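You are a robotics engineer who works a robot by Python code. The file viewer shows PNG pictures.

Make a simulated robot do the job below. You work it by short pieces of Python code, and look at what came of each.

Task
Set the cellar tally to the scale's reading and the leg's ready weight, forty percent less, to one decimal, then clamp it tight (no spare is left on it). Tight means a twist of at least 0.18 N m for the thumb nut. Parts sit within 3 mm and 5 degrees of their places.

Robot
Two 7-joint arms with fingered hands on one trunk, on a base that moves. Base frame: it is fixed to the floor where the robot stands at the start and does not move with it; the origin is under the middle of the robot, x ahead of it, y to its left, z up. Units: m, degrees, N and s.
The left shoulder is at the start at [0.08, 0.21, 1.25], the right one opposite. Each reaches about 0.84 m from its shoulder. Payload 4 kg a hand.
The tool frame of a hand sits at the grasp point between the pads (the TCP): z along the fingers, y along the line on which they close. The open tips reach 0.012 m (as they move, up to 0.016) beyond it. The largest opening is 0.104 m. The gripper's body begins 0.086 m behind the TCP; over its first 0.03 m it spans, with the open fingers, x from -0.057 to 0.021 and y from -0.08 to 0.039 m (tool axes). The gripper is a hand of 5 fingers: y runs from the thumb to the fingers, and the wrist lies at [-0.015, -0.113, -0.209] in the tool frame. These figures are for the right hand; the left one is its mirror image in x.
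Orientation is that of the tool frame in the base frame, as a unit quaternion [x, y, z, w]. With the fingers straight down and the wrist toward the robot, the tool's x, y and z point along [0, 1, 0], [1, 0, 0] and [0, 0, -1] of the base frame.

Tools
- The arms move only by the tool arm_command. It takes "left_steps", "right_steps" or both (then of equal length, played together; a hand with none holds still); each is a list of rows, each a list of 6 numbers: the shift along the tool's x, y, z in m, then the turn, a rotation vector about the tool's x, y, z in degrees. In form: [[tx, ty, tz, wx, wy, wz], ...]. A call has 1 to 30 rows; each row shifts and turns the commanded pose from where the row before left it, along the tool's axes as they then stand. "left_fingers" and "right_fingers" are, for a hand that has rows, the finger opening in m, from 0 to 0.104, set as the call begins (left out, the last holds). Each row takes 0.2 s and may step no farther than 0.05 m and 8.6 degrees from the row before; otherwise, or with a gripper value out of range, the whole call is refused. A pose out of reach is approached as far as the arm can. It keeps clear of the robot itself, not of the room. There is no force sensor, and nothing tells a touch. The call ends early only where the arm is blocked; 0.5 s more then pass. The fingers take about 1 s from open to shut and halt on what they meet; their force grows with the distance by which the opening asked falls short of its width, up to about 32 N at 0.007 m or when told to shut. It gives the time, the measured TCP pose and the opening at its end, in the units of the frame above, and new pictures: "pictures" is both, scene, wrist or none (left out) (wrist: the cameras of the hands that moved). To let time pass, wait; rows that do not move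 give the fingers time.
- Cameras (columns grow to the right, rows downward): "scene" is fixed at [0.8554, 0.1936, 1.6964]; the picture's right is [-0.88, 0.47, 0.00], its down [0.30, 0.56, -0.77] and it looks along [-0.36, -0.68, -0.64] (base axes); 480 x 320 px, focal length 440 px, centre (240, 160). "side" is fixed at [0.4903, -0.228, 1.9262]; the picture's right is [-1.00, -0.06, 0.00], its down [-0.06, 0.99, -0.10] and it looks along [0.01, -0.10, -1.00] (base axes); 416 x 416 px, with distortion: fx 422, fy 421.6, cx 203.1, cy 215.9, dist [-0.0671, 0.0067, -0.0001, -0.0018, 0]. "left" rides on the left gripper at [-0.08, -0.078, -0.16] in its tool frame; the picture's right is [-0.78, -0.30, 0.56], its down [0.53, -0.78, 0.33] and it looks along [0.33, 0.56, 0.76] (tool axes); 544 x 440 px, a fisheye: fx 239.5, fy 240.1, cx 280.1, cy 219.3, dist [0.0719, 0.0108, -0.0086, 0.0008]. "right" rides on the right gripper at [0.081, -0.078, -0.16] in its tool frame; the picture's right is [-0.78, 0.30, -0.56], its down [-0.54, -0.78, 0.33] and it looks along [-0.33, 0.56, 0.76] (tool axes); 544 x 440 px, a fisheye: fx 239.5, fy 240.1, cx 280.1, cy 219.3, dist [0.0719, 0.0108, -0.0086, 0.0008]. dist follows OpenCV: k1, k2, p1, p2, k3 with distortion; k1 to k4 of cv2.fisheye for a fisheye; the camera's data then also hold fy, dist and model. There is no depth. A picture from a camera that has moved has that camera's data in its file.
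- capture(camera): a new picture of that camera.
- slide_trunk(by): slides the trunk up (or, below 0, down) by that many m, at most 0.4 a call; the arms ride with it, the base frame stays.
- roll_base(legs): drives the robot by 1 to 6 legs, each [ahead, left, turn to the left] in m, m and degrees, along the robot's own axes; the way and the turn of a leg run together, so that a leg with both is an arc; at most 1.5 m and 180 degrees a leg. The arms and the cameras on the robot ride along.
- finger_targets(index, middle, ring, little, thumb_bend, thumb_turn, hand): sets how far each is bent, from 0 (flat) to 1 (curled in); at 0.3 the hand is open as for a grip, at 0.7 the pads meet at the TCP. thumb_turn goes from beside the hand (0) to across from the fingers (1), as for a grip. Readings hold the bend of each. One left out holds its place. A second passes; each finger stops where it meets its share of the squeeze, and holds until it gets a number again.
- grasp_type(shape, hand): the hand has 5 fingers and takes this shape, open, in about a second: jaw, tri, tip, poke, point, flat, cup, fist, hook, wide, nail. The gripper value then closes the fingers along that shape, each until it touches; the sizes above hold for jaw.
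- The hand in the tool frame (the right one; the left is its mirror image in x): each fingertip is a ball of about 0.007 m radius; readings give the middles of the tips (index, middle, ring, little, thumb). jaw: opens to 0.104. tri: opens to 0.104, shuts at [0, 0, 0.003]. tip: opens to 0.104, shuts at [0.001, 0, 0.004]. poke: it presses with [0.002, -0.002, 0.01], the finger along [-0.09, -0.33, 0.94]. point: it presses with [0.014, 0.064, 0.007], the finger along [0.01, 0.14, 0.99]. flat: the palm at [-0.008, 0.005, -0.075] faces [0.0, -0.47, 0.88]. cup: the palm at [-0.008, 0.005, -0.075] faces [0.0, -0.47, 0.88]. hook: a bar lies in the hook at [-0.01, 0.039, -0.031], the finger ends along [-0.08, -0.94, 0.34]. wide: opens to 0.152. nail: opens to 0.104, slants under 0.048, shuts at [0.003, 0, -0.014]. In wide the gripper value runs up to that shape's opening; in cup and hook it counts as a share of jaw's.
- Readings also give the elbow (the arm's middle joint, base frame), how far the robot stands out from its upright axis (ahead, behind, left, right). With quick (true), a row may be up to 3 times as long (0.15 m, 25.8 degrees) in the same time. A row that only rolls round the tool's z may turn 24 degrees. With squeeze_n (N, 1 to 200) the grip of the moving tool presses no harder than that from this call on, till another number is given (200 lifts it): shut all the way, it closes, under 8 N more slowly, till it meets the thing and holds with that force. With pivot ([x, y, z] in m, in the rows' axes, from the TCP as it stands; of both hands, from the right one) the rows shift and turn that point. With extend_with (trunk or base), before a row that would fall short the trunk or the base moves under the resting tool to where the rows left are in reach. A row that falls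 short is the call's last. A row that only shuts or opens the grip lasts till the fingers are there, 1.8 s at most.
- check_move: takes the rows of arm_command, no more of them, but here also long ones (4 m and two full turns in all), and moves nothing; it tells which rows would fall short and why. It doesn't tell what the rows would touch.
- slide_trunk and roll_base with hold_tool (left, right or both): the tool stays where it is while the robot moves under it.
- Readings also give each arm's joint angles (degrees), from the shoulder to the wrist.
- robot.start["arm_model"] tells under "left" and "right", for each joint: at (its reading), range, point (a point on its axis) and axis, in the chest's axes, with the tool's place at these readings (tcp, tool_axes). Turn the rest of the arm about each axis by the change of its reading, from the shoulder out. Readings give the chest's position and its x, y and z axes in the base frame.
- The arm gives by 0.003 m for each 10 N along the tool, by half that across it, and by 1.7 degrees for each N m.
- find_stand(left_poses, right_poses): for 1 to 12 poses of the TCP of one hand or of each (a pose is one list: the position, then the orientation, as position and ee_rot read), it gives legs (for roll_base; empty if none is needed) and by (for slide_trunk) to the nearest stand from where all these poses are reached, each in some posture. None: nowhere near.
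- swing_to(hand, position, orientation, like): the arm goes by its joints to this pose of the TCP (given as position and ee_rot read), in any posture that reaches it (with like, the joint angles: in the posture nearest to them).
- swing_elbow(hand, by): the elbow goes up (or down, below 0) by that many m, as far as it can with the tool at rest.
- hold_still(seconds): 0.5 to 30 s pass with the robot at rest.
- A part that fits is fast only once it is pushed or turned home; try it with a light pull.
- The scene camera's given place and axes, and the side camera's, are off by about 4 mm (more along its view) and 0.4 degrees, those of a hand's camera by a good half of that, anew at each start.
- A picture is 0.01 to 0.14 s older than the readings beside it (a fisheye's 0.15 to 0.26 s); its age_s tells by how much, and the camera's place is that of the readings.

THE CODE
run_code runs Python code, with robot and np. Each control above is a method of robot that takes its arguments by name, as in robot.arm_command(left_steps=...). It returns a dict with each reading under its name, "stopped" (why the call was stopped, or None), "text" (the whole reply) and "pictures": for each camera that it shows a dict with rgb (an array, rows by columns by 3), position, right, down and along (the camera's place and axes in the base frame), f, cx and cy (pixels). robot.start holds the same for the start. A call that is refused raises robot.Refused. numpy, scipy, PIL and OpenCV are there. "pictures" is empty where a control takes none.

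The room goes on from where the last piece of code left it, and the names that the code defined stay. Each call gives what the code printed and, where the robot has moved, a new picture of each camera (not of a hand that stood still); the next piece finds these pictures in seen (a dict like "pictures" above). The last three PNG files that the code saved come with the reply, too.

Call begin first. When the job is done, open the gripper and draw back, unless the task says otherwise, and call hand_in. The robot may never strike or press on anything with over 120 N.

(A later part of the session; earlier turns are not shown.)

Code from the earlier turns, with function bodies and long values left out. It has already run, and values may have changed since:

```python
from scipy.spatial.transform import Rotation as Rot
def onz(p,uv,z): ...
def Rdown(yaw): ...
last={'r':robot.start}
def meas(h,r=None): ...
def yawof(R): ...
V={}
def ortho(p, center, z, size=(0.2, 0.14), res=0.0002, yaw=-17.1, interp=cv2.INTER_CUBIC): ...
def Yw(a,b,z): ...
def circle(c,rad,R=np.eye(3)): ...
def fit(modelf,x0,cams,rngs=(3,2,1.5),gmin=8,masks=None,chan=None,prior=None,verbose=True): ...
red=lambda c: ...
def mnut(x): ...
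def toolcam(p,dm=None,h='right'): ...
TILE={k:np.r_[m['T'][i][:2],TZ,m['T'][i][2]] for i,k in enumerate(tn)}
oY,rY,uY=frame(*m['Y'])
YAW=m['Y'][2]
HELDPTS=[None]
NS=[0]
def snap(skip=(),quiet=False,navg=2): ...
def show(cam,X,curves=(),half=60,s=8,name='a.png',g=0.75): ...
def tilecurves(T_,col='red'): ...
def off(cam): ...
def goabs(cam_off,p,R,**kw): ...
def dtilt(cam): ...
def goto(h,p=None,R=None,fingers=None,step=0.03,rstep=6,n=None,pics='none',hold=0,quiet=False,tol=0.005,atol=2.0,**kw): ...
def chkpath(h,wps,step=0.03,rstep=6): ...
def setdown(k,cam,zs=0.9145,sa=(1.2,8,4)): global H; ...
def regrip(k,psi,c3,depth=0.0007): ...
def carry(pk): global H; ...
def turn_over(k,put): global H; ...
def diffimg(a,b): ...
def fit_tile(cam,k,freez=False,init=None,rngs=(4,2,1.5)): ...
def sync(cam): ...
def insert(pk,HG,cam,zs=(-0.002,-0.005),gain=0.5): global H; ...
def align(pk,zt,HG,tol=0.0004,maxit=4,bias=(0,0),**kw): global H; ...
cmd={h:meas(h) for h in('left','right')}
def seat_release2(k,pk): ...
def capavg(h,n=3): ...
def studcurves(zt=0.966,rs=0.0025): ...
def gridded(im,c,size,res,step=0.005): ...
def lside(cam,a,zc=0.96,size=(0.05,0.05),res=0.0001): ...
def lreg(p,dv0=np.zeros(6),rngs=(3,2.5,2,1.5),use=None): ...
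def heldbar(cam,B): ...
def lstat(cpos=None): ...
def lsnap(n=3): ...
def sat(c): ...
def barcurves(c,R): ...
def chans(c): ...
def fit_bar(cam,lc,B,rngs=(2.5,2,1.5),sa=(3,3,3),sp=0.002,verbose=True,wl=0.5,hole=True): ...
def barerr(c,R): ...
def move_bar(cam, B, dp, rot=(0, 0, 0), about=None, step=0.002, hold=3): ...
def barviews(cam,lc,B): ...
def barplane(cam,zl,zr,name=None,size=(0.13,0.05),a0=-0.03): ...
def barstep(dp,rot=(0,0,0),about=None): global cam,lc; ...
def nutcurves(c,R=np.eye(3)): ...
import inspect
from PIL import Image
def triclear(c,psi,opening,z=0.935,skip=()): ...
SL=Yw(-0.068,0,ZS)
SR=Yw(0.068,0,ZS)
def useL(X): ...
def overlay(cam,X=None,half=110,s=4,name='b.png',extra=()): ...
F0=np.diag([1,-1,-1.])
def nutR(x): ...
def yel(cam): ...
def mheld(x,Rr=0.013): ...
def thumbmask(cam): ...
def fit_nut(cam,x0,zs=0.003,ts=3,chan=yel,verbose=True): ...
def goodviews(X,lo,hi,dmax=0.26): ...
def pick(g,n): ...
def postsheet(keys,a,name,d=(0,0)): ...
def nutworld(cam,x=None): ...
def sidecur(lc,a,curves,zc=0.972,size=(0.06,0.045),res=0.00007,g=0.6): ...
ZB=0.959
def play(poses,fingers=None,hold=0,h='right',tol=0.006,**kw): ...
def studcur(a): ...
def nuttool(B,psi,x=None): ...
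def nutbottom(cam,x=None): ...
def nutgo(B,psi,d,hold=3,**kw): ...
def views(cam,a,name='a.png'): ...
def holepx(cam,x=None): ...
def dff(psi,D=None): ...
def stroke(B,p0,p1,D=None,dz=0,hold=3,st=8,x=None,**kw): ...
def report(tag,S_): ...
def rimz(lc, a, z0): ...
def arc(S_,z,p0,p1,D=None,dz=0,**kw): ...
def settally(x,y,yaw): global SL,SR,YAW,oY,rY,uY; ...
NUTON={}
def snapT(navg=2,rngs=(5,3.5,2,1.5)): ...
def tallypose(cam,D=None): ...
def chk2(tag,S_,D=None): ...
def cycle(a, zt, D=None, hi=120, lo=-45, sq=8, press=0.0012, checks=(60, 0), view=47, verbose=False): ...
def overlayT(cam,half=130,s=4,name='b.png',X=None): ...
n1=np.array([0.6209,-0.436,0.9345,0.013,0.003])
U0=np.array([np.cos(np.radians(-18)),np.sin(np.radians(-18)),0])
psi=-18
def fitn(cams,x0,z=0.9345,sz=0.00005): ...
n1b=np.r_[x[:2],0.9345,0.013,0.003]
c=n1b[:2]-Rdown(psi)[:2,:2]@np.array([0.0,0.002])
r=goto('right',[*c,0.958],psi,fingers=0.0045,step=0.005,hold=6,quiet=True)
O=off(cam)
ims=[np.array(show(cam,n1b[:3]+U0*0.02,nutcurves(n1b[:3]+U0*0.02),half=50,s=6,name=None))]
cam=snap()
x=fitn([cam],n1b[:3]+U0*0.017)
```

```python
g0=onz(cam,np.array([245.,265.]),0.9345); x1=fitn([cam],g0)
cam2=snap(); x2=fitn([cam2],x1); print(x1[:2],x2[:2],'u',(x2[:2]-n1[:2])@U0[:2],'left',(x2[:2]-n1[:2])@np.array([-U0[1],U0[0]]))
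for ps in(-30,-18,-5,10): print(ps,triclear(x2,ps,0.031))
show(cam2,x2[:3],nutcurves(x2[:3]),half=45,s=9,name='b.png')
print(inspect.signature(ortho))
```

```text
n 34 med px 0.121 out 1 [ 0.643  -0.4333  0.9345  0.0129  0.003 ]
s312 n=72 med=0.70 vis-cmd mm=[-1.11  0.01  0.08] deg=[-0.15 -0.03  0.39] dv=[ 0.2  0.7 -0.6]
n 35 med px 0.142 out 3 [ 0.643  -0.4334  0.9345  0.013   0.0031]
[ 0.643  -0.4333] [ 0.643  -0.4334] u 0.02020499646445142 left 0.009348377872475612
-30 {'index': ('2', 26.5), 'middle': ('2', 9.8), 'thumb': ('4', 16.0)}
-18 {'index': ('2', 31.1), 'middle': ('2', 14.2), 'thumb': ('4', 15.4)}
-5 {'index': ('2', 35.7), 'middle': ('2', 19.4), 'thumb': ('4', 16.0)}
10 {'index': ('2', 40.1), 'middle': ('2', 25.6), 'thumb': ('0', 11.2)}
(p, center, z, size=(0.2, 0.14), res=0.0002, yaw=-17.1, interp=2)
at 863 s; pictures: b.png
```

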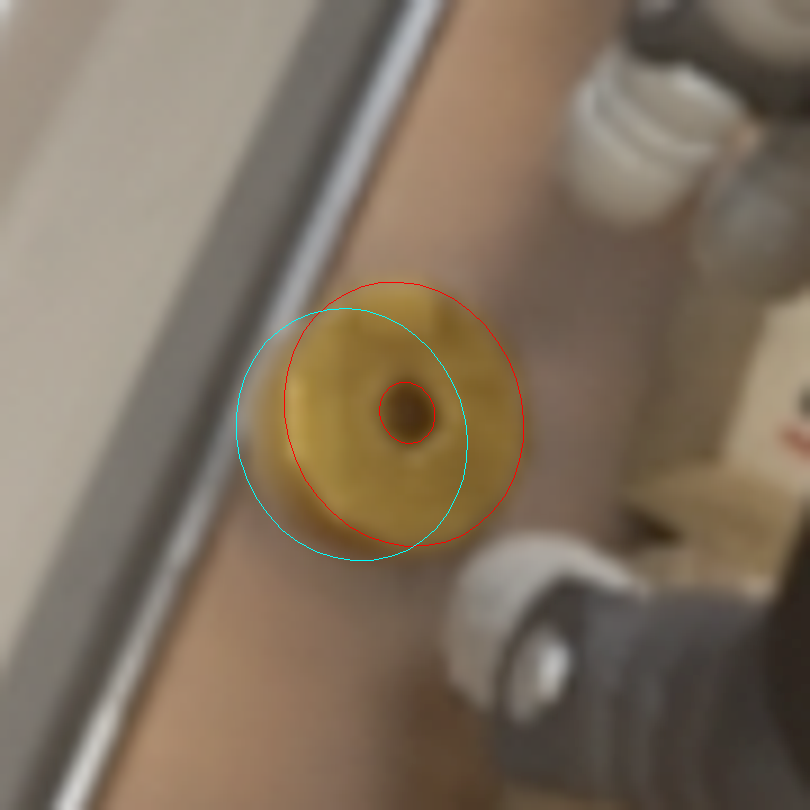

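```python
n1c=x2.copy(); psi=-18
c=n1c[:2]-Rdown(psi)[:2,:2]@np.array([-0.0012,0.0008]); O=off(cam2)
goabs(O,[*c,0.958],psi,fingers=0.035,step=0.005,hold=5,quiet=True); cam=snap(); O=off(cam)
x=fitn([cam],n1c); assert np.linalg.norm(x[:2]-n1c[:2])<0.002
goabs(O,[*c,0.949],psi,step=0.003,hold=3,quiet=True); cam=snap(); O=off(cam); t0=dtilt(cam)
for z in (0.942,0.936):
    goabs(O,[*c,z],psi,step=0.003,hold=3,quiet=True); cam=snap(); print(cam['tool'][0],np.round(dtilt(cam)-t0,2))
x=fitn([cam],n1c); pt,Rt=cam['tool']; print('nut in tool',Rt.T@(x[:3]-pt)); print(cam['F'][[0,1,4]]*1e3)
show(cam,x[:3],nutcurves(x[:3])+tilecurves(TILE['4']),half=70,s=6,name='b.png')
```

```text
s313 n=69 med=0.73 vis-cmd mm=[-0.83 -1.12 -0.61] deg=[-0.2  -0.31  0.21] dv=[ 0.2 -0.3 -0.3]
n 29 med px 0.109 out 2 [ 0.643  -0.4334  0.9345  0.0129  0.003 ]
s314 n=60 med=0.70 vis-cmd mm=[-0.54 -0.08  0.73] deg=[ 0.06 -0.09 -0.03] dv=[-0.4 -0.3 -0.4]
s315 n=57 med=0.66 vis-cmd mm=[-0.32  0.3   0.66] deg=[ 0.21 -0.07  0.12] dv=[ 0.9 -0.4 -0.5]
[ 0.6428 -0.4316  0.9419] [0.15 0.02 0.15]
s316 n=55 med=0.62 vis-cmd mm=[-0.46  1.02  1.46] deg=[ 0.11 -0.02  0.11] dv=[-0.1  0.5 -0.5]
[ 0.6427 -0.4309  0.9367] [0.05 0.07 0.13]
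n 34 med px 0.183 out 2 [ 0.643  -0.4335  0.9345  0.0134  0.0029]
nut in tool [-0.0024  0.0011  0.0022]
[[  8.1  23.9   4.1]
 [ -8.4  25.1   4.5]
 [  0.4 -25.    3.6]]
at 868 s; pictures: scene, right, side, b.png
```

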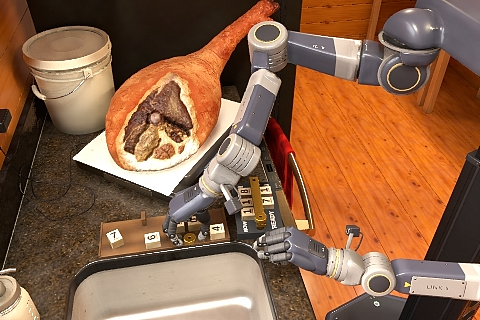

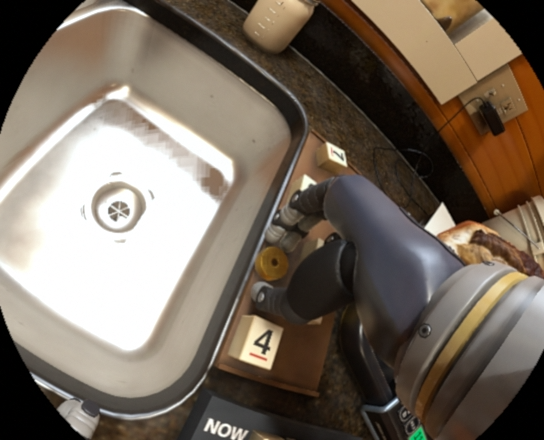

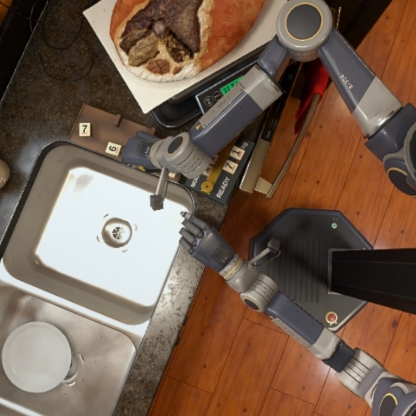

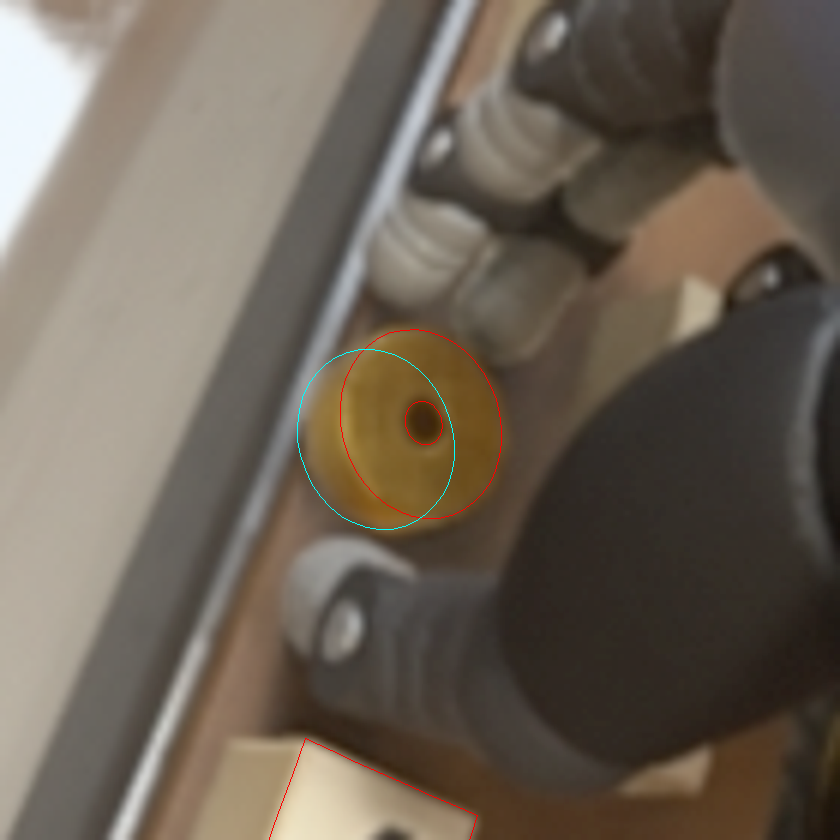

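```python
goto('right',cmd['right'][0]+[0,-0.0005,-0.0008],hold=2,quiet=True)
r=goto('right',fingers=0.0,squeeze_n=12,hold=6); print(np.array(r['right_fingertips'])[[0,1,4]]*1e3)
camG=snap(); print(camG['tool'][0])
goto('right',cmd['right'][0]+[0,0,0.022],step=0.005,hold=3); print(np.array(last['r']['right_fingertips'])[[0,1,4]]*1e3)
cam=snap()
c0=np.array([-0.0005,-0.001,-0.0005])
a=show(toolcam(camG),c0,nutcurves(c0,F0),half=36,s=8,name=None,g=0.6); b=show(toolcam(cam),c0,nutcurves(c0,F0),half=36,s=8,name=None,g=0.6)
Image.fromarray(np.hstack([np.array(a),np.array(b)])).save('b.png')
```

```text
right t=871.1 p=[ 0.6444 -0.4328  0.9347] yaw=-18.0 tilt=0.0 gap=0.0187 err_mm=[ 1.2 -0.4  0.2] err_deg=[ 0.06 -0.09 -0.01] q=[43.1, 88.2, -109.4, 86.0, 50.5, -57.4, 78.9] stop=None
[[  8.5  16.3   4.2]
 [ -9.6  15.3   3.1]
 [  0.6 -18.3   2.9]]
s317 n=62 med=0.59 vis-cmd mm=[-0.1   0.94  0.92] deg=[ 0.15 -0.02  0.07] dv=[ 0.7 -0.8  0.2]
[ 0.6431 -0.4314  0.9354]
right t=872.8 p=[ 0.6426 -0.4332  0.9577] yaw=-18.0 tilt=0.0 gap=0.0184 err_mm=[-0.6 -0.8  1.2] err_deg=[ 0.06 -0.09 -0.01] q=[44.0, 90.3, -107.1, 87.4, 53.1, -59.2, 77.2] stop=None
[[  8.5  16.3   4.2]
 [ -8.2  15.9   4.6]
 [  0.6 -18.3   2.9]]
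s318 n=70 med=0.94 vis-cmd mm=[-0.62 -0.4  -0.13] deg=[ 0.13 -0.28  0.31] dv=[-0.6 -0.8 -0.4]
at 873 s; pictures: scene, right, side, b.png
```

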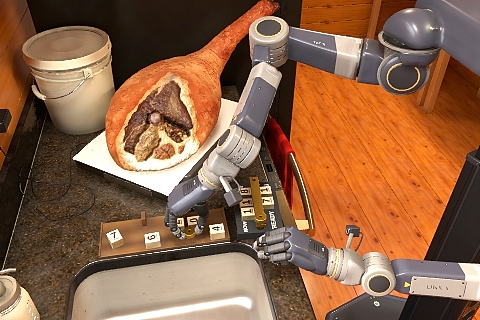

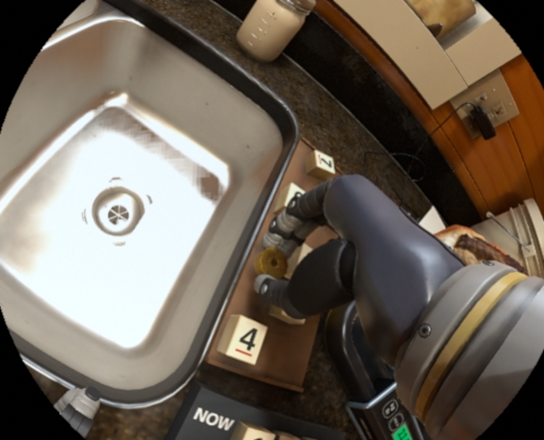

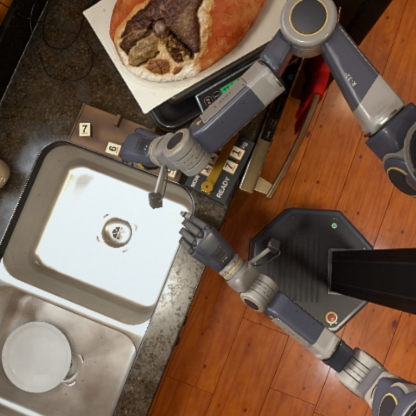

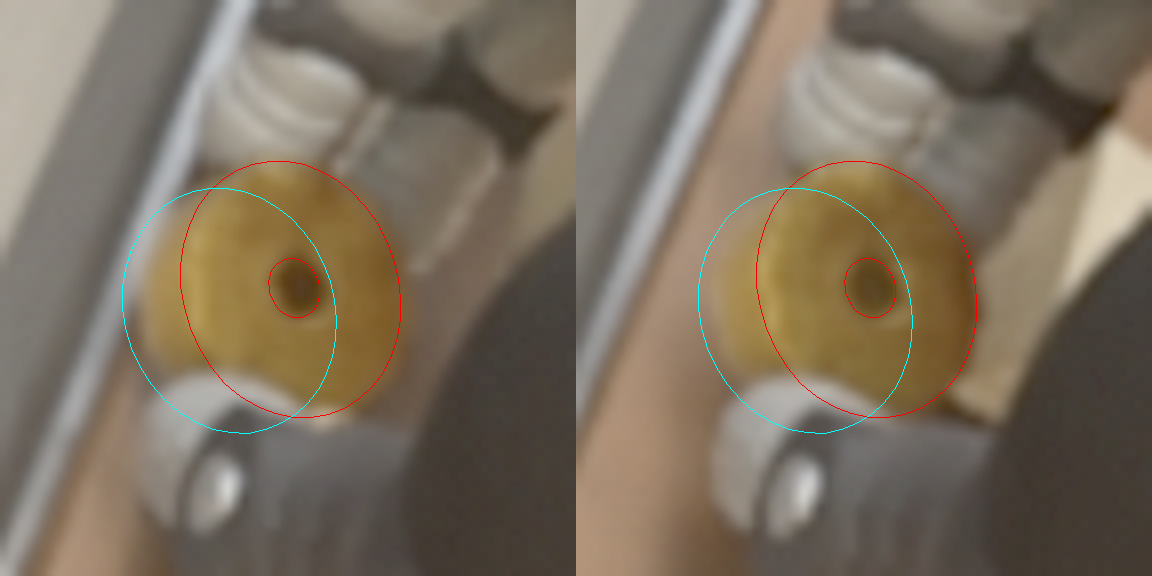

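```python
NH=0.014; ZS=0.966; settally(oY[0],oY[1],YAW); print(SL,SR)
HELDPTS[0]=np.vstack([circle(np.array([-0.001,-0.0005,z]),0.0135) for z in(0,0.012)])
goto('right',[0.60,-0.44,1.015],-18,step=0.02,quiet=True)
goto('right',[*SR[:2],1.015],-18,hold=1,quiet=True)
for ps in (-55,20,60,95): print(ps,chkpath('right',[([*SR[:2],1.0],ps),([*SR[:2],0.97],ps)],rstep=8))
cmd['right']=(cmd['right'][0],cmd['right'][1])
CAL=[]
for ps in (-18,-45,-10,20,50,75):
    r=play([([*SR[:2],0.992],ps)],hold=3); cam=snapT(); d=off(cam)[0]; pm,Rm=meas('right')
    CAL.append((ps,d,dtilt(cam)))
    print(ps,cam['n'],round(cam['med'],2),'vis',np.round(d*1e3,1),np.round(dtilt(cam),2),'read',np.round((pm-cmd['right'][0])*1e3,1),np.round(np.degrees(Rot.from_matrix(Rm@cmd['right'][1].T).as_rotvec()),2),r['right_joint angles'],r['right_elbow'])
```

```text
[ 0.4897 -0.3848  0.966 ] [ 0.4358 -0.5096  0.966 ]
-55 every row is in reach
20 every row is in reach
60 every row is in reach
95 every row is in reach
-18 94 0.53 vis [-0.1 -1.7  0.1] [ 0.04 -0.06  0.15] read [ 1.4 -1.4 -0.2] [0.   0.   0.02] [86.7, 97.9, -108.5, 130.0, 45.3, -57.4, 78.6] [0.1298, -0.6961, 1.2993]
-45 106 0.71 vis [-0.4 -2.1  0.5] [ 0.16 -0.14 -0.1 ] read [-0.1 -1.5  1.5] [0.21 0.09 0.03] [73.8, 92.3, -105.9, 128.9, 45.2, -85.4, 107.0] [0.1974, -0.693, 1.2709]
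-10 89 0.62 vis [-0.5 -1.6  0.1] [ 0.11 -0.21  0.14] read [ 1.3 -2.2 -0.8] [ 0.06 -0.25  0.02] [89.5, 100.2, -109.8, 129.0, 48.0, -48.2, 69.2] [0.112, -0.6966, 1.3112]
20 79 0.67 vis [-3.1 -1.5  0.5] [-0.03 -0.04 -0.15] read [-0.8 -1.4 -0.4] [-0.09  0.07 -0.21] [94.4, 102.9, -110.7, 120.4, 86.3, -29.0, 7.1] [0.0905, -0.6903, 1.324]
50 65 0.65 vis [-3.3 -1.9  2.5] [ 0.08 -0.12  0.18] read [-0.9 -0.6  0.8] [ 0.11 -0.04  0.23] [93.5, 90.3, -101.6, 107.6, 113.8, -50.6, -48.0] [0.0929, -0.6995, 1.2608]
75 47 0.52 vis [-3.1 -2.3  0.4] [ 0.01  0.13 -0.24] read [-1.2 -1.1  0.4] [0.01 0.11 0.07] [85.9, 87.8, -98.2, 96.8, 122.4, -68.1, -73.3] [0.1308, -0.6992, 1.2398]
at 885 s; pictures: scene, right, side
```

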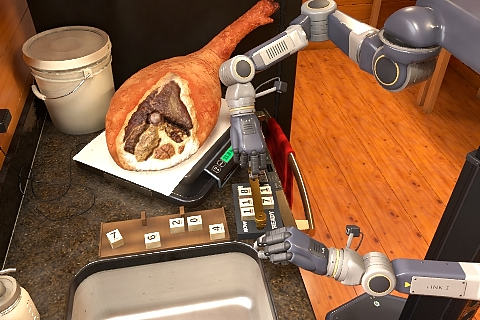

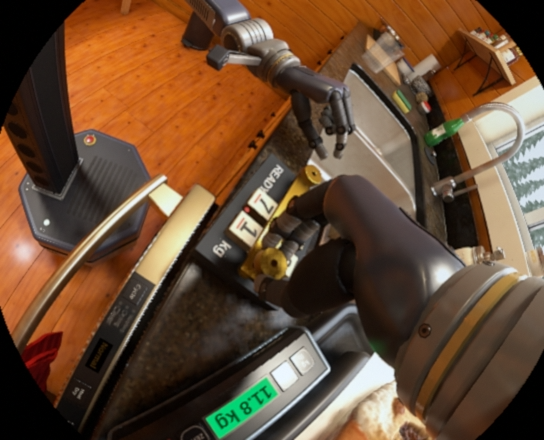

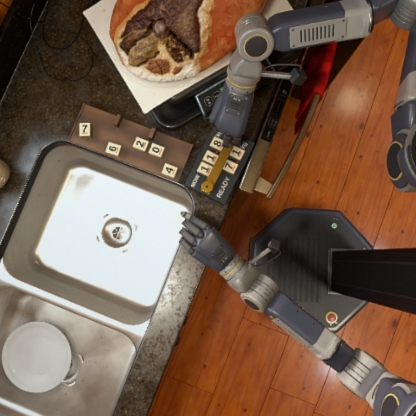

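```python
PS=[-60,-45,-15,20,50,75,95,120]
DR=np.array([[-0.4,-0.4,-0.4,-2.6,-3.2,-3.1,-2.8,-2.5],[-2.1,-2.1,-1.7,-1.5,-1.9,-2.2,-2.5,-2.8],[0.5,0.5,0.1,0.3,1.2,0.8,1.0,1.0]])*1e-3
NUT=np.array([-0.0005,-0.001,-0.0007,0,0,0.0026])
for k in range(NS[0]-5,NS[0]+1): fit_nut(V[f's{k}'],NUT,zs=1e-5,ts=5); print('   ',np.round(holepx(V[f's{k}']),2))
psi=20; d=dff(psi,DR); B_=SR+[0,0,0.004]
nutgo(B_,psi,d); cam=snapT(3); e=nutbottom(cam)-B_; print('err',np.round(e*1e3,2))
def nutcurves(c,R=np.eye(3)): return [(circle(c,0.013,R),'red'),(circle(c,0.003,R),'red'),(circle(c-R[:,2]*0.010,0.013,R),'cyan'),(circle(c-R[:,2]*0.014,0.007,R),'cyan')]
def views(cam,a,name='a.png',zc=0.973):
    lc=lsnap(4); c_,R_=nutworld(cam)
    A_=sidecur(lc,a,nutcurves(c_,R_)+studcur(a),zc=zc,size=(0.056,0.036),res=0.00009,g=0.55); B_=sidecur(lc,a,[],zc=zc,size=(0.056,0.036),res=0.00009,g=0.55)
    S_=Yw(a,0,ZS); C_=show(cam,c_,nutcurves(c_,R_)+[(circle(S_,0.0025),'lime')],half=31,s=10,name=None); D_=show(cam,c_,[],half=31,s=10,name=None)
    W=Image.new('RGB',(1244,400+620)); W.paste(A_,(0,0)); W.paste(B_,(622,0)); W.paste(C_,(0,400)); W.paste(D_,(622,400)); W.save(name); return lc
lc=views(cam,0.068)
```

```text
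n 42 med px 0.166 out 7 [-0.0004 -0.0007 -0.0007  3.2636 -4.4777  0.0022]
    [273.47 261.95]
n 41 med px 0.315 out 7 [-0.0001 -0.0015 -0.0007  1.8489 -2.9076  0.0021]
    [272.87 262.82]
n 39 med px 0.099 out 2 [-0.0005 -0.001  -0.0007  2.1005  0.1099  0.0022]
    [273.35 262.34]
n 41 med px 0.141 out 1 [-0.0009 -0.0011 -0.0007  2.1696 -0.0488  0.0025]
    [274.13 262.68]
n 45 med px 0.104 out 1 [-0.0009 -0.0011 -0.0007 -0.8107  2.8339  0.0025]
    [273.77 263.32]
n 41 med px 0.089 out 2 [-0.0008 -0.0011 -0.0007  1.488   2.6195  0.0023]
    [273.63 263.03]
err [0.32 1.35 0.01]
at 887 s; pictures: scene, right, side, a.png
```

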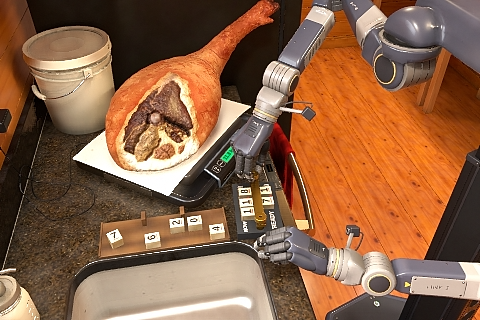

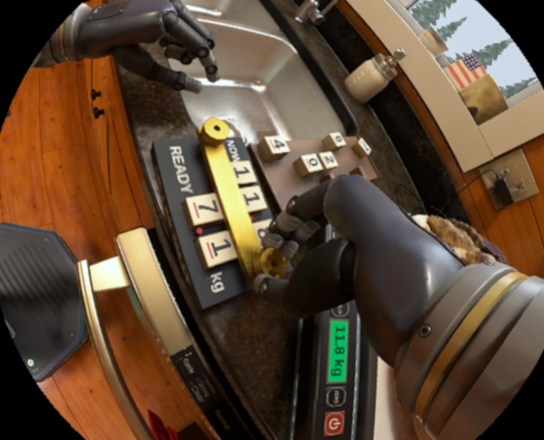

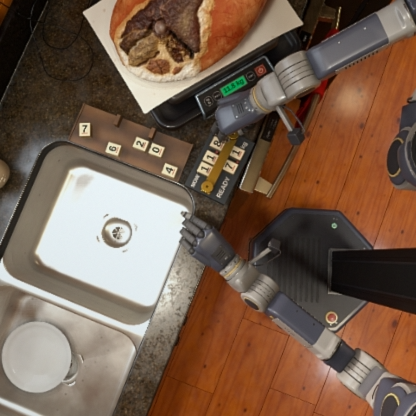

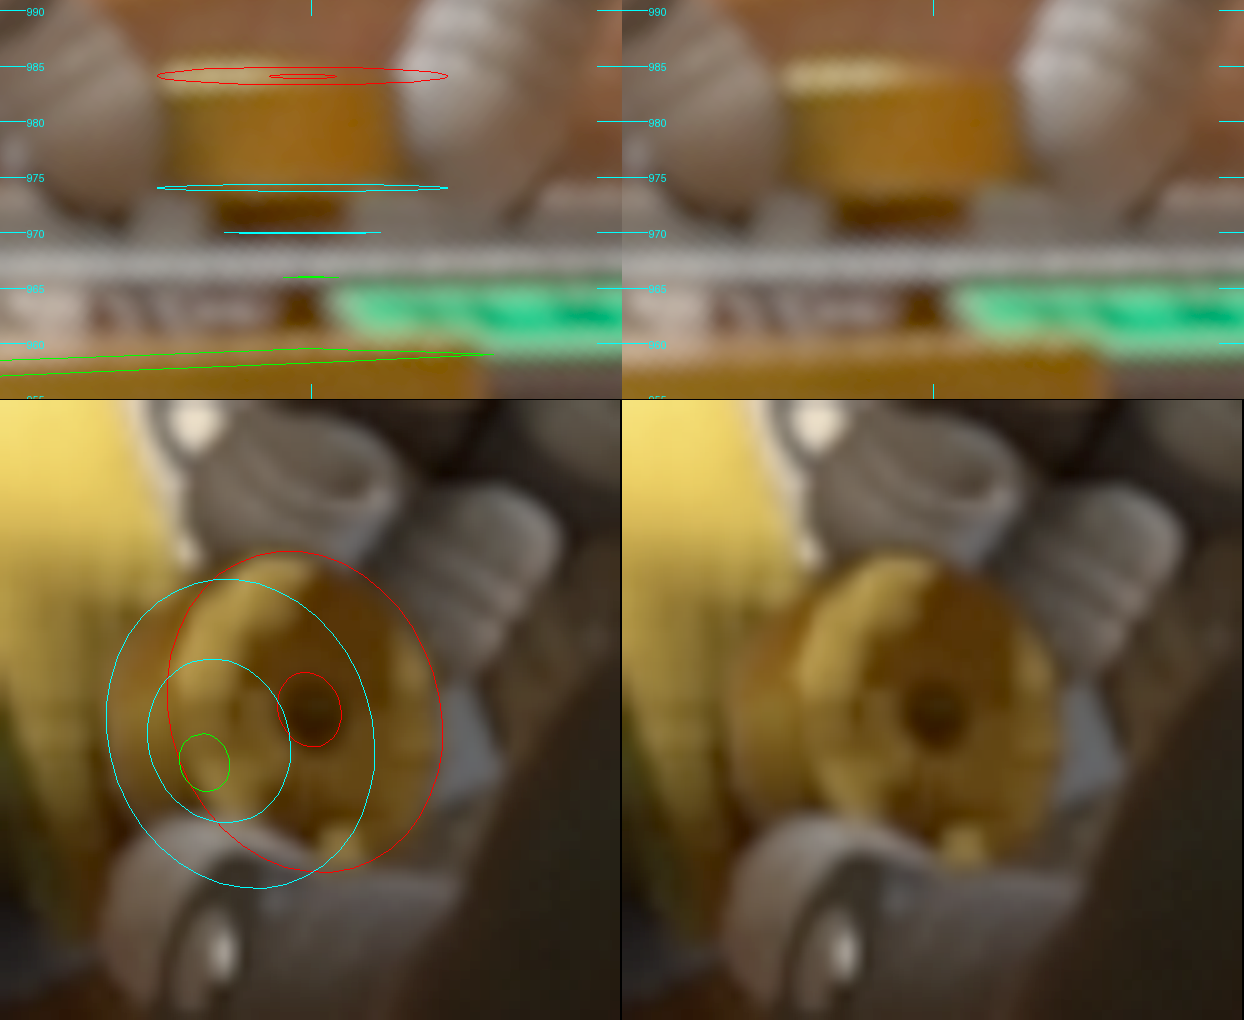

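```python
ims=[]; ks=[]
for ps,sh in ((20,[-0.024,0.004]),(-30,[-0.024,0.004]),(65,[-0.024,0.004])):
    p=SR+[0,0,0.024]+Rdown(ps)[:,:2]@np.array(sh)-dff(ps,DR)
    play([(p,ps)],hold=3); cam=snapT(4); ks.append(cam); print(ps,cam['n'],cam['med'],np.round(off(cam)[0]*1e3,1),np.round(dtilt(cam),2))
    cur=[(circle(SR,0.0025),'lime'),(circle(Yw(0.068,0,ZB),0.0025),'red')]
    ims.append(np.vstack([np.array(show(cam,SR,cur,half=17,s=12,name=None)),np.array(show(cam,SR,[],half=17,s=12,name=None))]))
Image.fromarray(np.hstack(ims)).save('a.png')
overlayT(ks[0],half=110,s=5,name='b.png')
lc=lsnap(4); sidecur(lc,0.068,studcur(0.068),zc=0.968,size=(0.056,0.03),res=0.00006,g=0.6).save('c.png')
```

```text
20 89 0.6282269504524504 [-2.  -0.7  1.3] [0.15 0.01 0.03]
-30 101 0.66791134290361 [-1.2 -2.4  0.4] [ 0.24 -0.3   0.11]
65 74 0.6578617692118749 [-3.1 -1.8  2.2] [0.25 0.09 0.21]
at 893 s; pictures: scene, right, side, a.png, b.png, c.png
```

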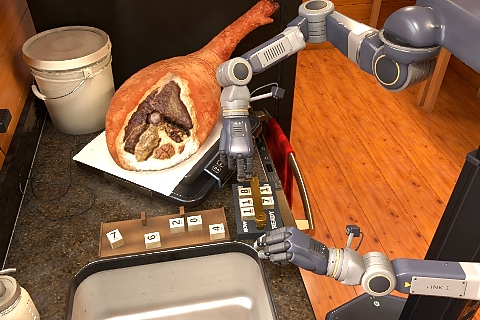

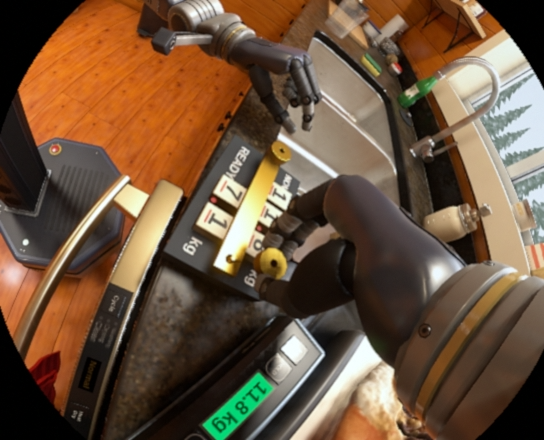

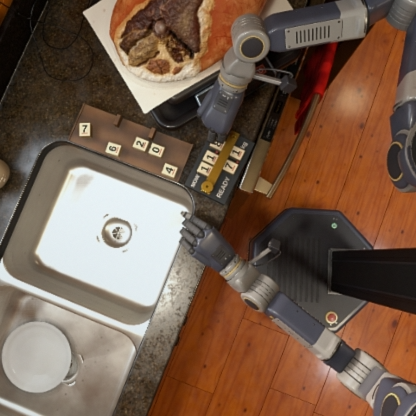

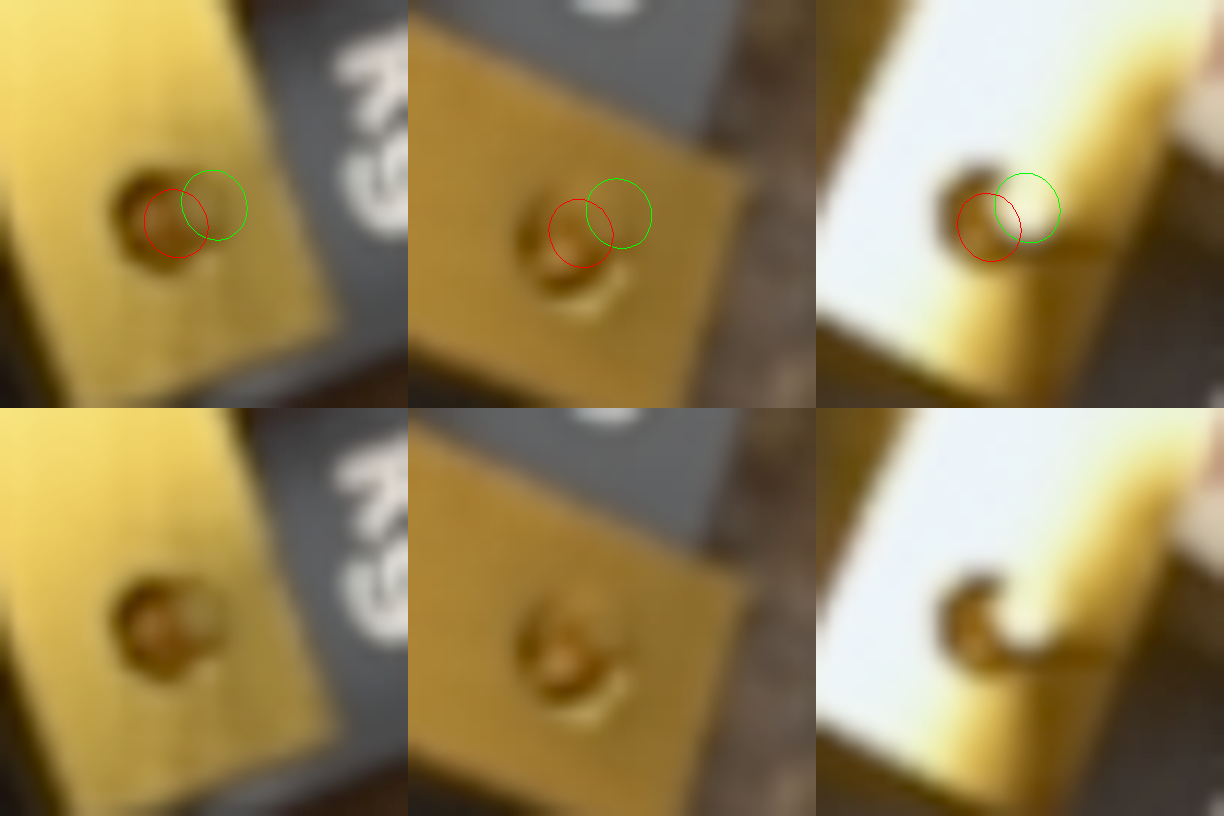

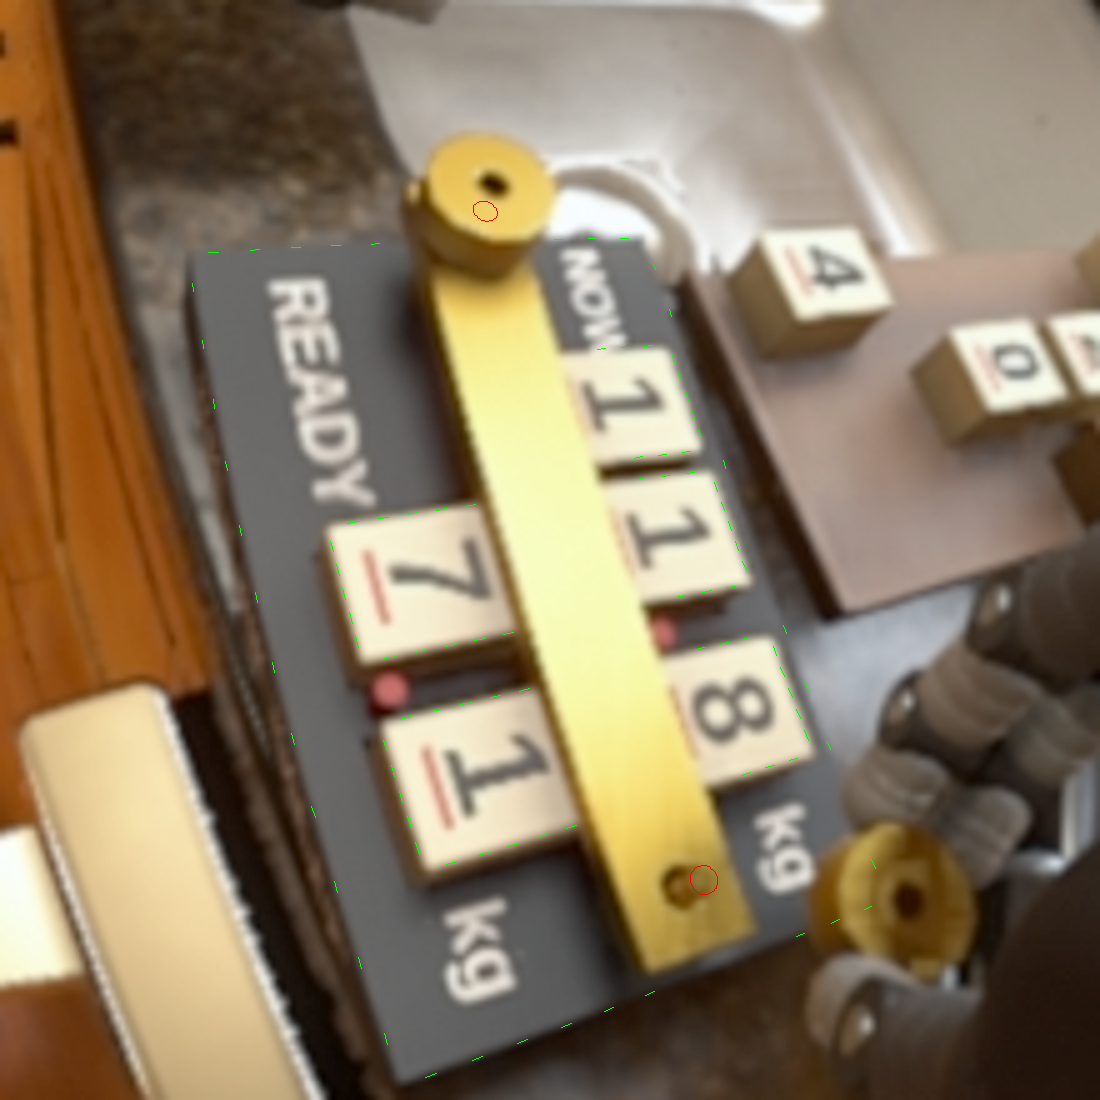

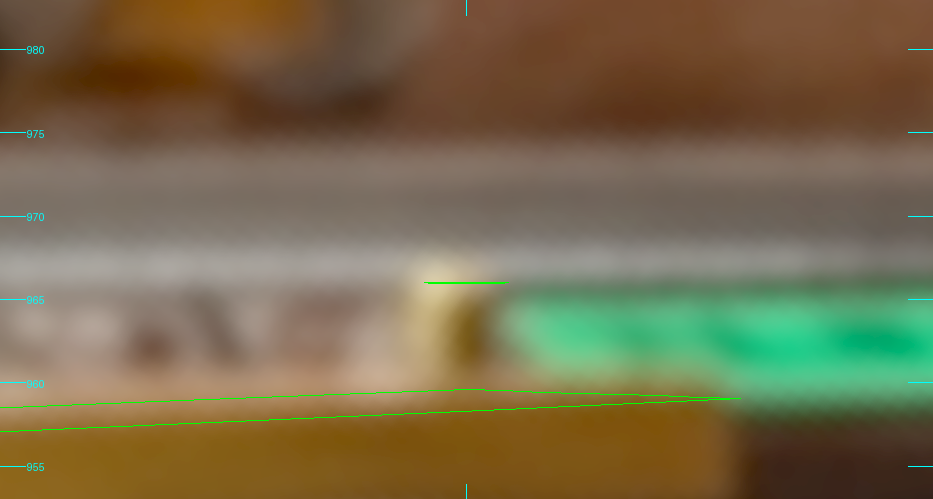

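```python
NUT=np.array([-0.0011,-0.0005,0.0,1.0,0,0.0026])
psi=20; d=np.array([-0.0021,-0.0005,0.0005]); T_=SR+[0,0.0003,0]
nutgo(T_+[0,0,0.009],psi,d,hold=1)
B_=T_+[0,0,0.0025]
for it in range(4):
    nutgo(B_,psi,d); cam=snapT(3); e=nutbottom(cam)-B_; print('err',np.round(e*1e3,2),np.round(holepx(cam),2))
    if np.linalg.norm(e[:2])<0.0003 and abs(e[2])<0.0008: break
    assert np.linalg.norm(e)<0.003; d=d+e*0.8
lc=lsnap(5); c_,R_=nutworld(cam)
A_=sidecur(lc,0.068,nutcurves(c_,R_)+studcur(0.068),zc=0.971,size=(0.04,0.034),res=0.00006,g=0.6); B2=sidecur(lc,0.068,[],zc=0.971,size=(0.04,0.034),res=0.00006,g=0.6)
Image.fromarray(np.hstack([np.array(A_),np.array(B2)])).save('a.png')
```

```text
err [ 0.53 -1.29  0.93] [273.77 263.12]
err [-0.21 -0.27 -0.63] [273.74 263.29]
err [-0.11 -0.43 -0.54] [273.79 263.19]
err [-0.41  0.38 -0.61] [273.71 263.27]
at 899 s; pictures: scene, right, side, a.png
```

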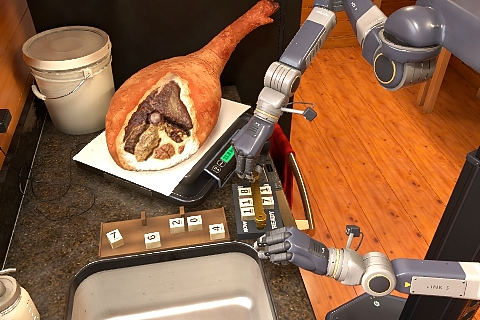

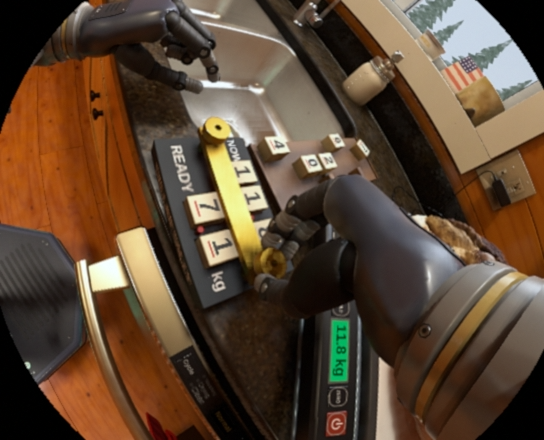

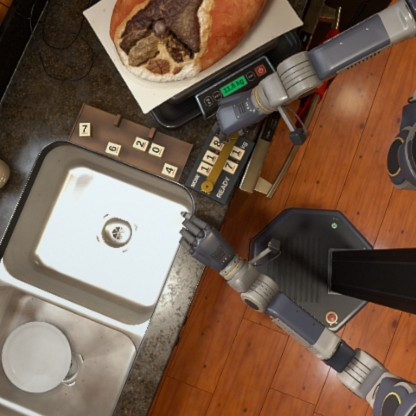

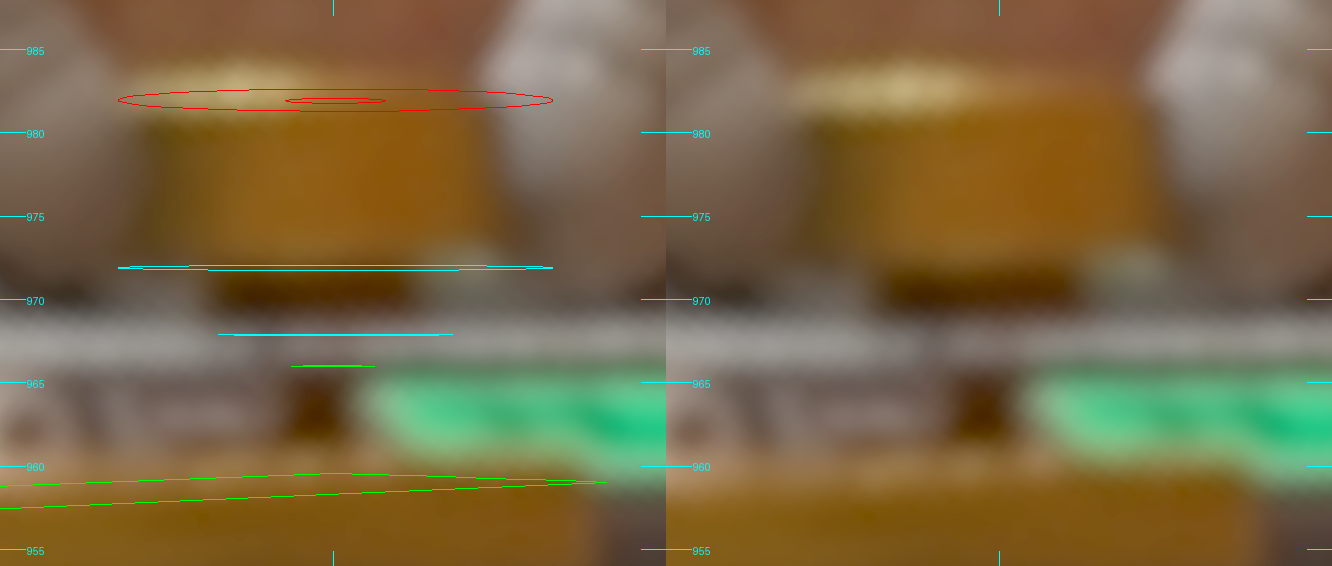

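```python
for dz in (0.0005,-0.0012,-0.0028,-0.0042):
    B_=T_+[0,0,dz]; nutgo(B_,psi,d); cam=snapT(3); e=nutbottom(cam)-SR; print(dz,'nut-stud',np.round(e*1e3,2),'tilt',np.round(dtilt(cam),2),'hole',np.round(holepx(cam),2))
    if e[2]-dz>0.0018: break
lc=lsnap(5); c_,R_=nutworld(cam)
A_=sidecur(lc,0.068,nutcurves(c_,R_)+studcur(0.068),zc=0.971,size=(0.04,0.034),res=0.00006,g=0.6); B2=sidecur(lc,0.068,[],zc=0.971,size=(0.04,0.034),res=0.00006,g=0.6)
Image.fromarray(np.hstack([np.array(A_),np.array(B2)])).save('a.png')
```

```text
0.0005 nut-stud [-0.26 -0.    1.17] tilt [-0.08  0.04  0.2 ] hole [273.1  263.21]
-0.0012 nut-stud [-0.5   0.6  -1.07] tilt [-0.04  0.06  0.25] hole [273.21 263.21]
-0.0028 nut-stud [-0.18  1.01 -1.84] tilt [ 0.01 -0.08  0.17] hole [273.6 263.6]
-0.0042 nut-stud [-0.02  1.04 -2.03] tilt [ 0.   -0.09  0.12] hole [273.62 263.62]
at 902 s; pictures: scene, right, side, a.png
```

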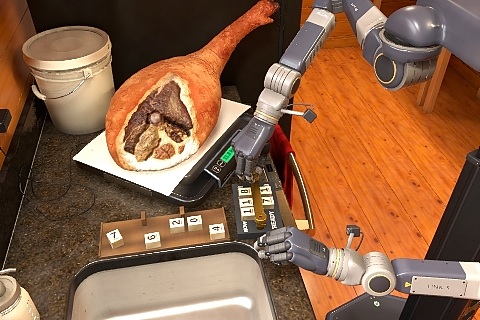

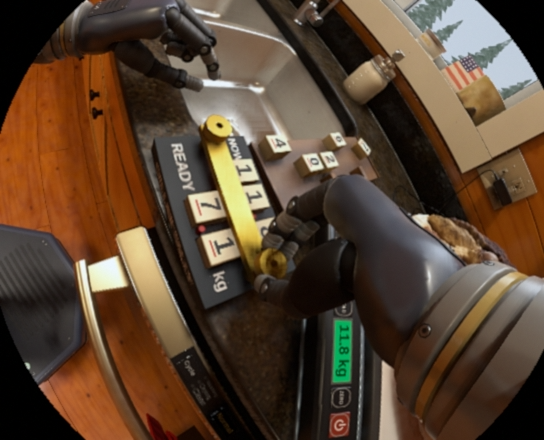

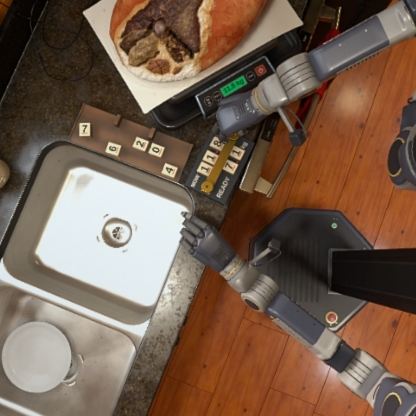

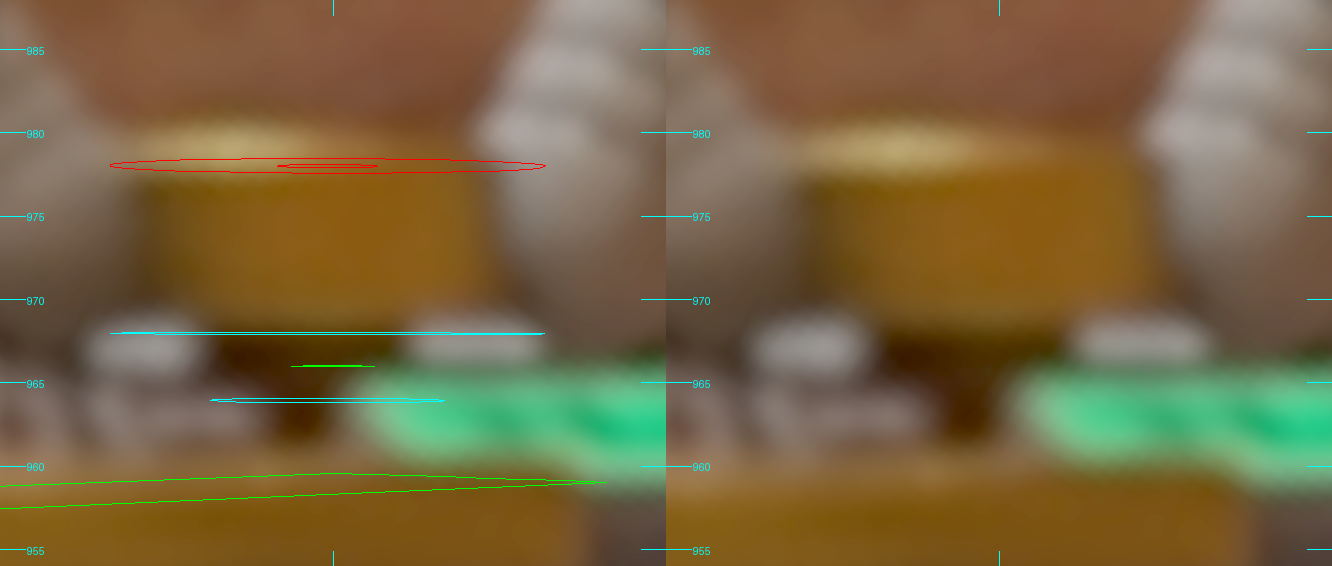

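```python
print(d, dff(20,DR))
DR[:,3]=[-0.0023,-0.0012,0.0004]; T_=SR+[-0.0001,0.0005,0]
def report(tag,S_,D):
    cam=snapT(3); e=nutbottom(cam)-S_
    print(tag,cam['n'],'yaw',round(yawof(cam['tool'][1]),1),'nut-stud',np.round(e*1e3,2),'vis-cmd',np.round(off(cam)[0]*1e3,2),'tilt',np.round(dtilt(cam),2),np.round(cam['F'][[0,1,4],:2].ravel()*1e3,1))
    assert abs(dtilt(cam)[2])<1.5 and np.linalg.norm(e[:2])<0.003; return cam
B_=T_+[0,0,-0.0038]; p0=20
for p1 in (50,75,50,20,-15,-40,-60):
    stroke(B_,p0,p1,DR); p0=p1; cam=report(p1,SR,DR)
```

```text
[-0.0023 -0.0018 -0.0002] [-0.0026 -0.0015  0.0003]
50 65 yaw 49.5 nut-stud [-0.86  0.1  -2.02] vis-cmd [-4.02 -2.28  2.98] tilt [-0.06 -0.28 -0.48] [  8.9  14.9  -7.9  14.8   3.8 -17.4]
75 46 yaw 73.9 nut-stud [-0.36 -0.76 -3.56] vis-cmd [-3.41 -3.43  1.04] tilt [-0.05 -0.23 -1.11] [  8.8  17.3  -9.6  15.3  -0.7 -17.4]
50 66 yaw 49.6 nut-stud [-0.7   0.16 -2.87] vis-cmd [-3.88 -2.23  2.13] tilt [-0.03 -0.37 -0.36] [  8.9  15.3  -7.9  13.6  -3.3 -17.3]
20 77 yaw 19.7 nut-stud [ 0.17 -0.38 -3.9 ] vis-cmd [-2.07 -2.1   0.3 ] tilt [ 0.08 -0.16 -0.3 ] [  8.8  15.4  -9.1  14.8   0.1 -18.4]
-15 88 yaw -15.1 nut-stud [-0.85 -0.77 -4.26] vis-cmd [-1.24 -3.03 -0.36] tilt [ 0.23 -0.35 -0.07] [  8.8  15.4  -9.1  14.8   1.3 -18. ]
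-40 98 yaw -40.1 nut-stud [-1.22 -0.04 -4.42] vis-cmd [-1.66 -2.6  -0.18] tilt [ 0.1  -0.55 -0.07] [  8.8  15.4  -9.1  14.8   0.3 -16.8]
-60 95 yaw -60.2 nut-stud [-1.86  0.24 -4.41] vis-cmd [-2.25 -2.35 -0.1 ] tilt [-0.06 -0.39 -0.25] [  8.8  15.4  -9.1  14.8   1.  -17.7]
at 914 s; pictures: scene, right, side
```

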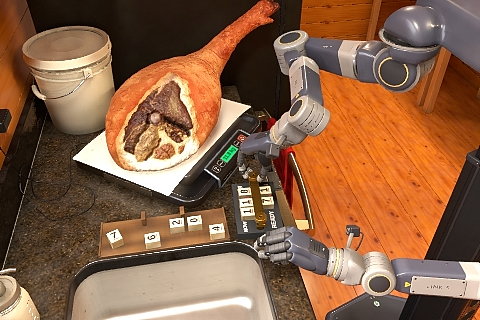

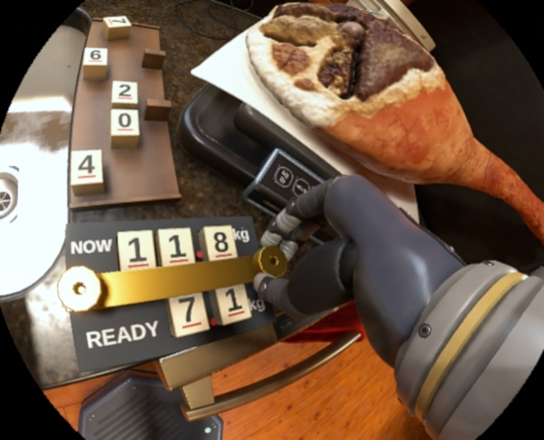

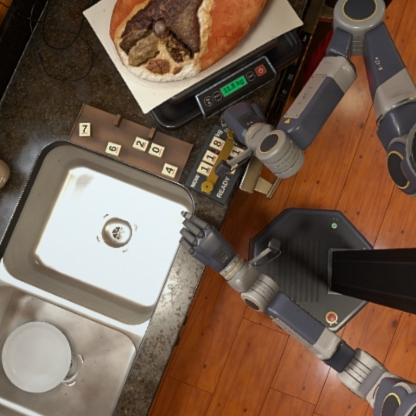

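```python
goto('right',fingers=0.033,hold=4,quiet=True); HELDPTS[0]=None; NUTON[0.068]=1
NH=0.014
arc(T_,0.978,-60,20,DR); cam=chk2(20,SR,DR); lcR0=lsnap(5)
A_=sidecur(lcR0,0.068,studcur(0.068),zc=0.969,size=(0.04,0.034),res=0.00006,g=0.6); B2=sidecur(lcR0,-0.068,studcur(-0.068),zc=0.969,size=(0.04,0.034),res=0.00006,g=0.6)
Image.fromarray(np.hstack([np.array(A_),np.array(B2)])).save('a.png')
```

```text
20 n 80 0.67 yaw 19.9 axis err [-0.3  1.1] z 0.9784 tilt [-0.12 -0.09 -0.07] tally [ 5.9  4.1 -5. ] gap 0.0325
at 919 s; pictures: scene, right, side, a.png
```

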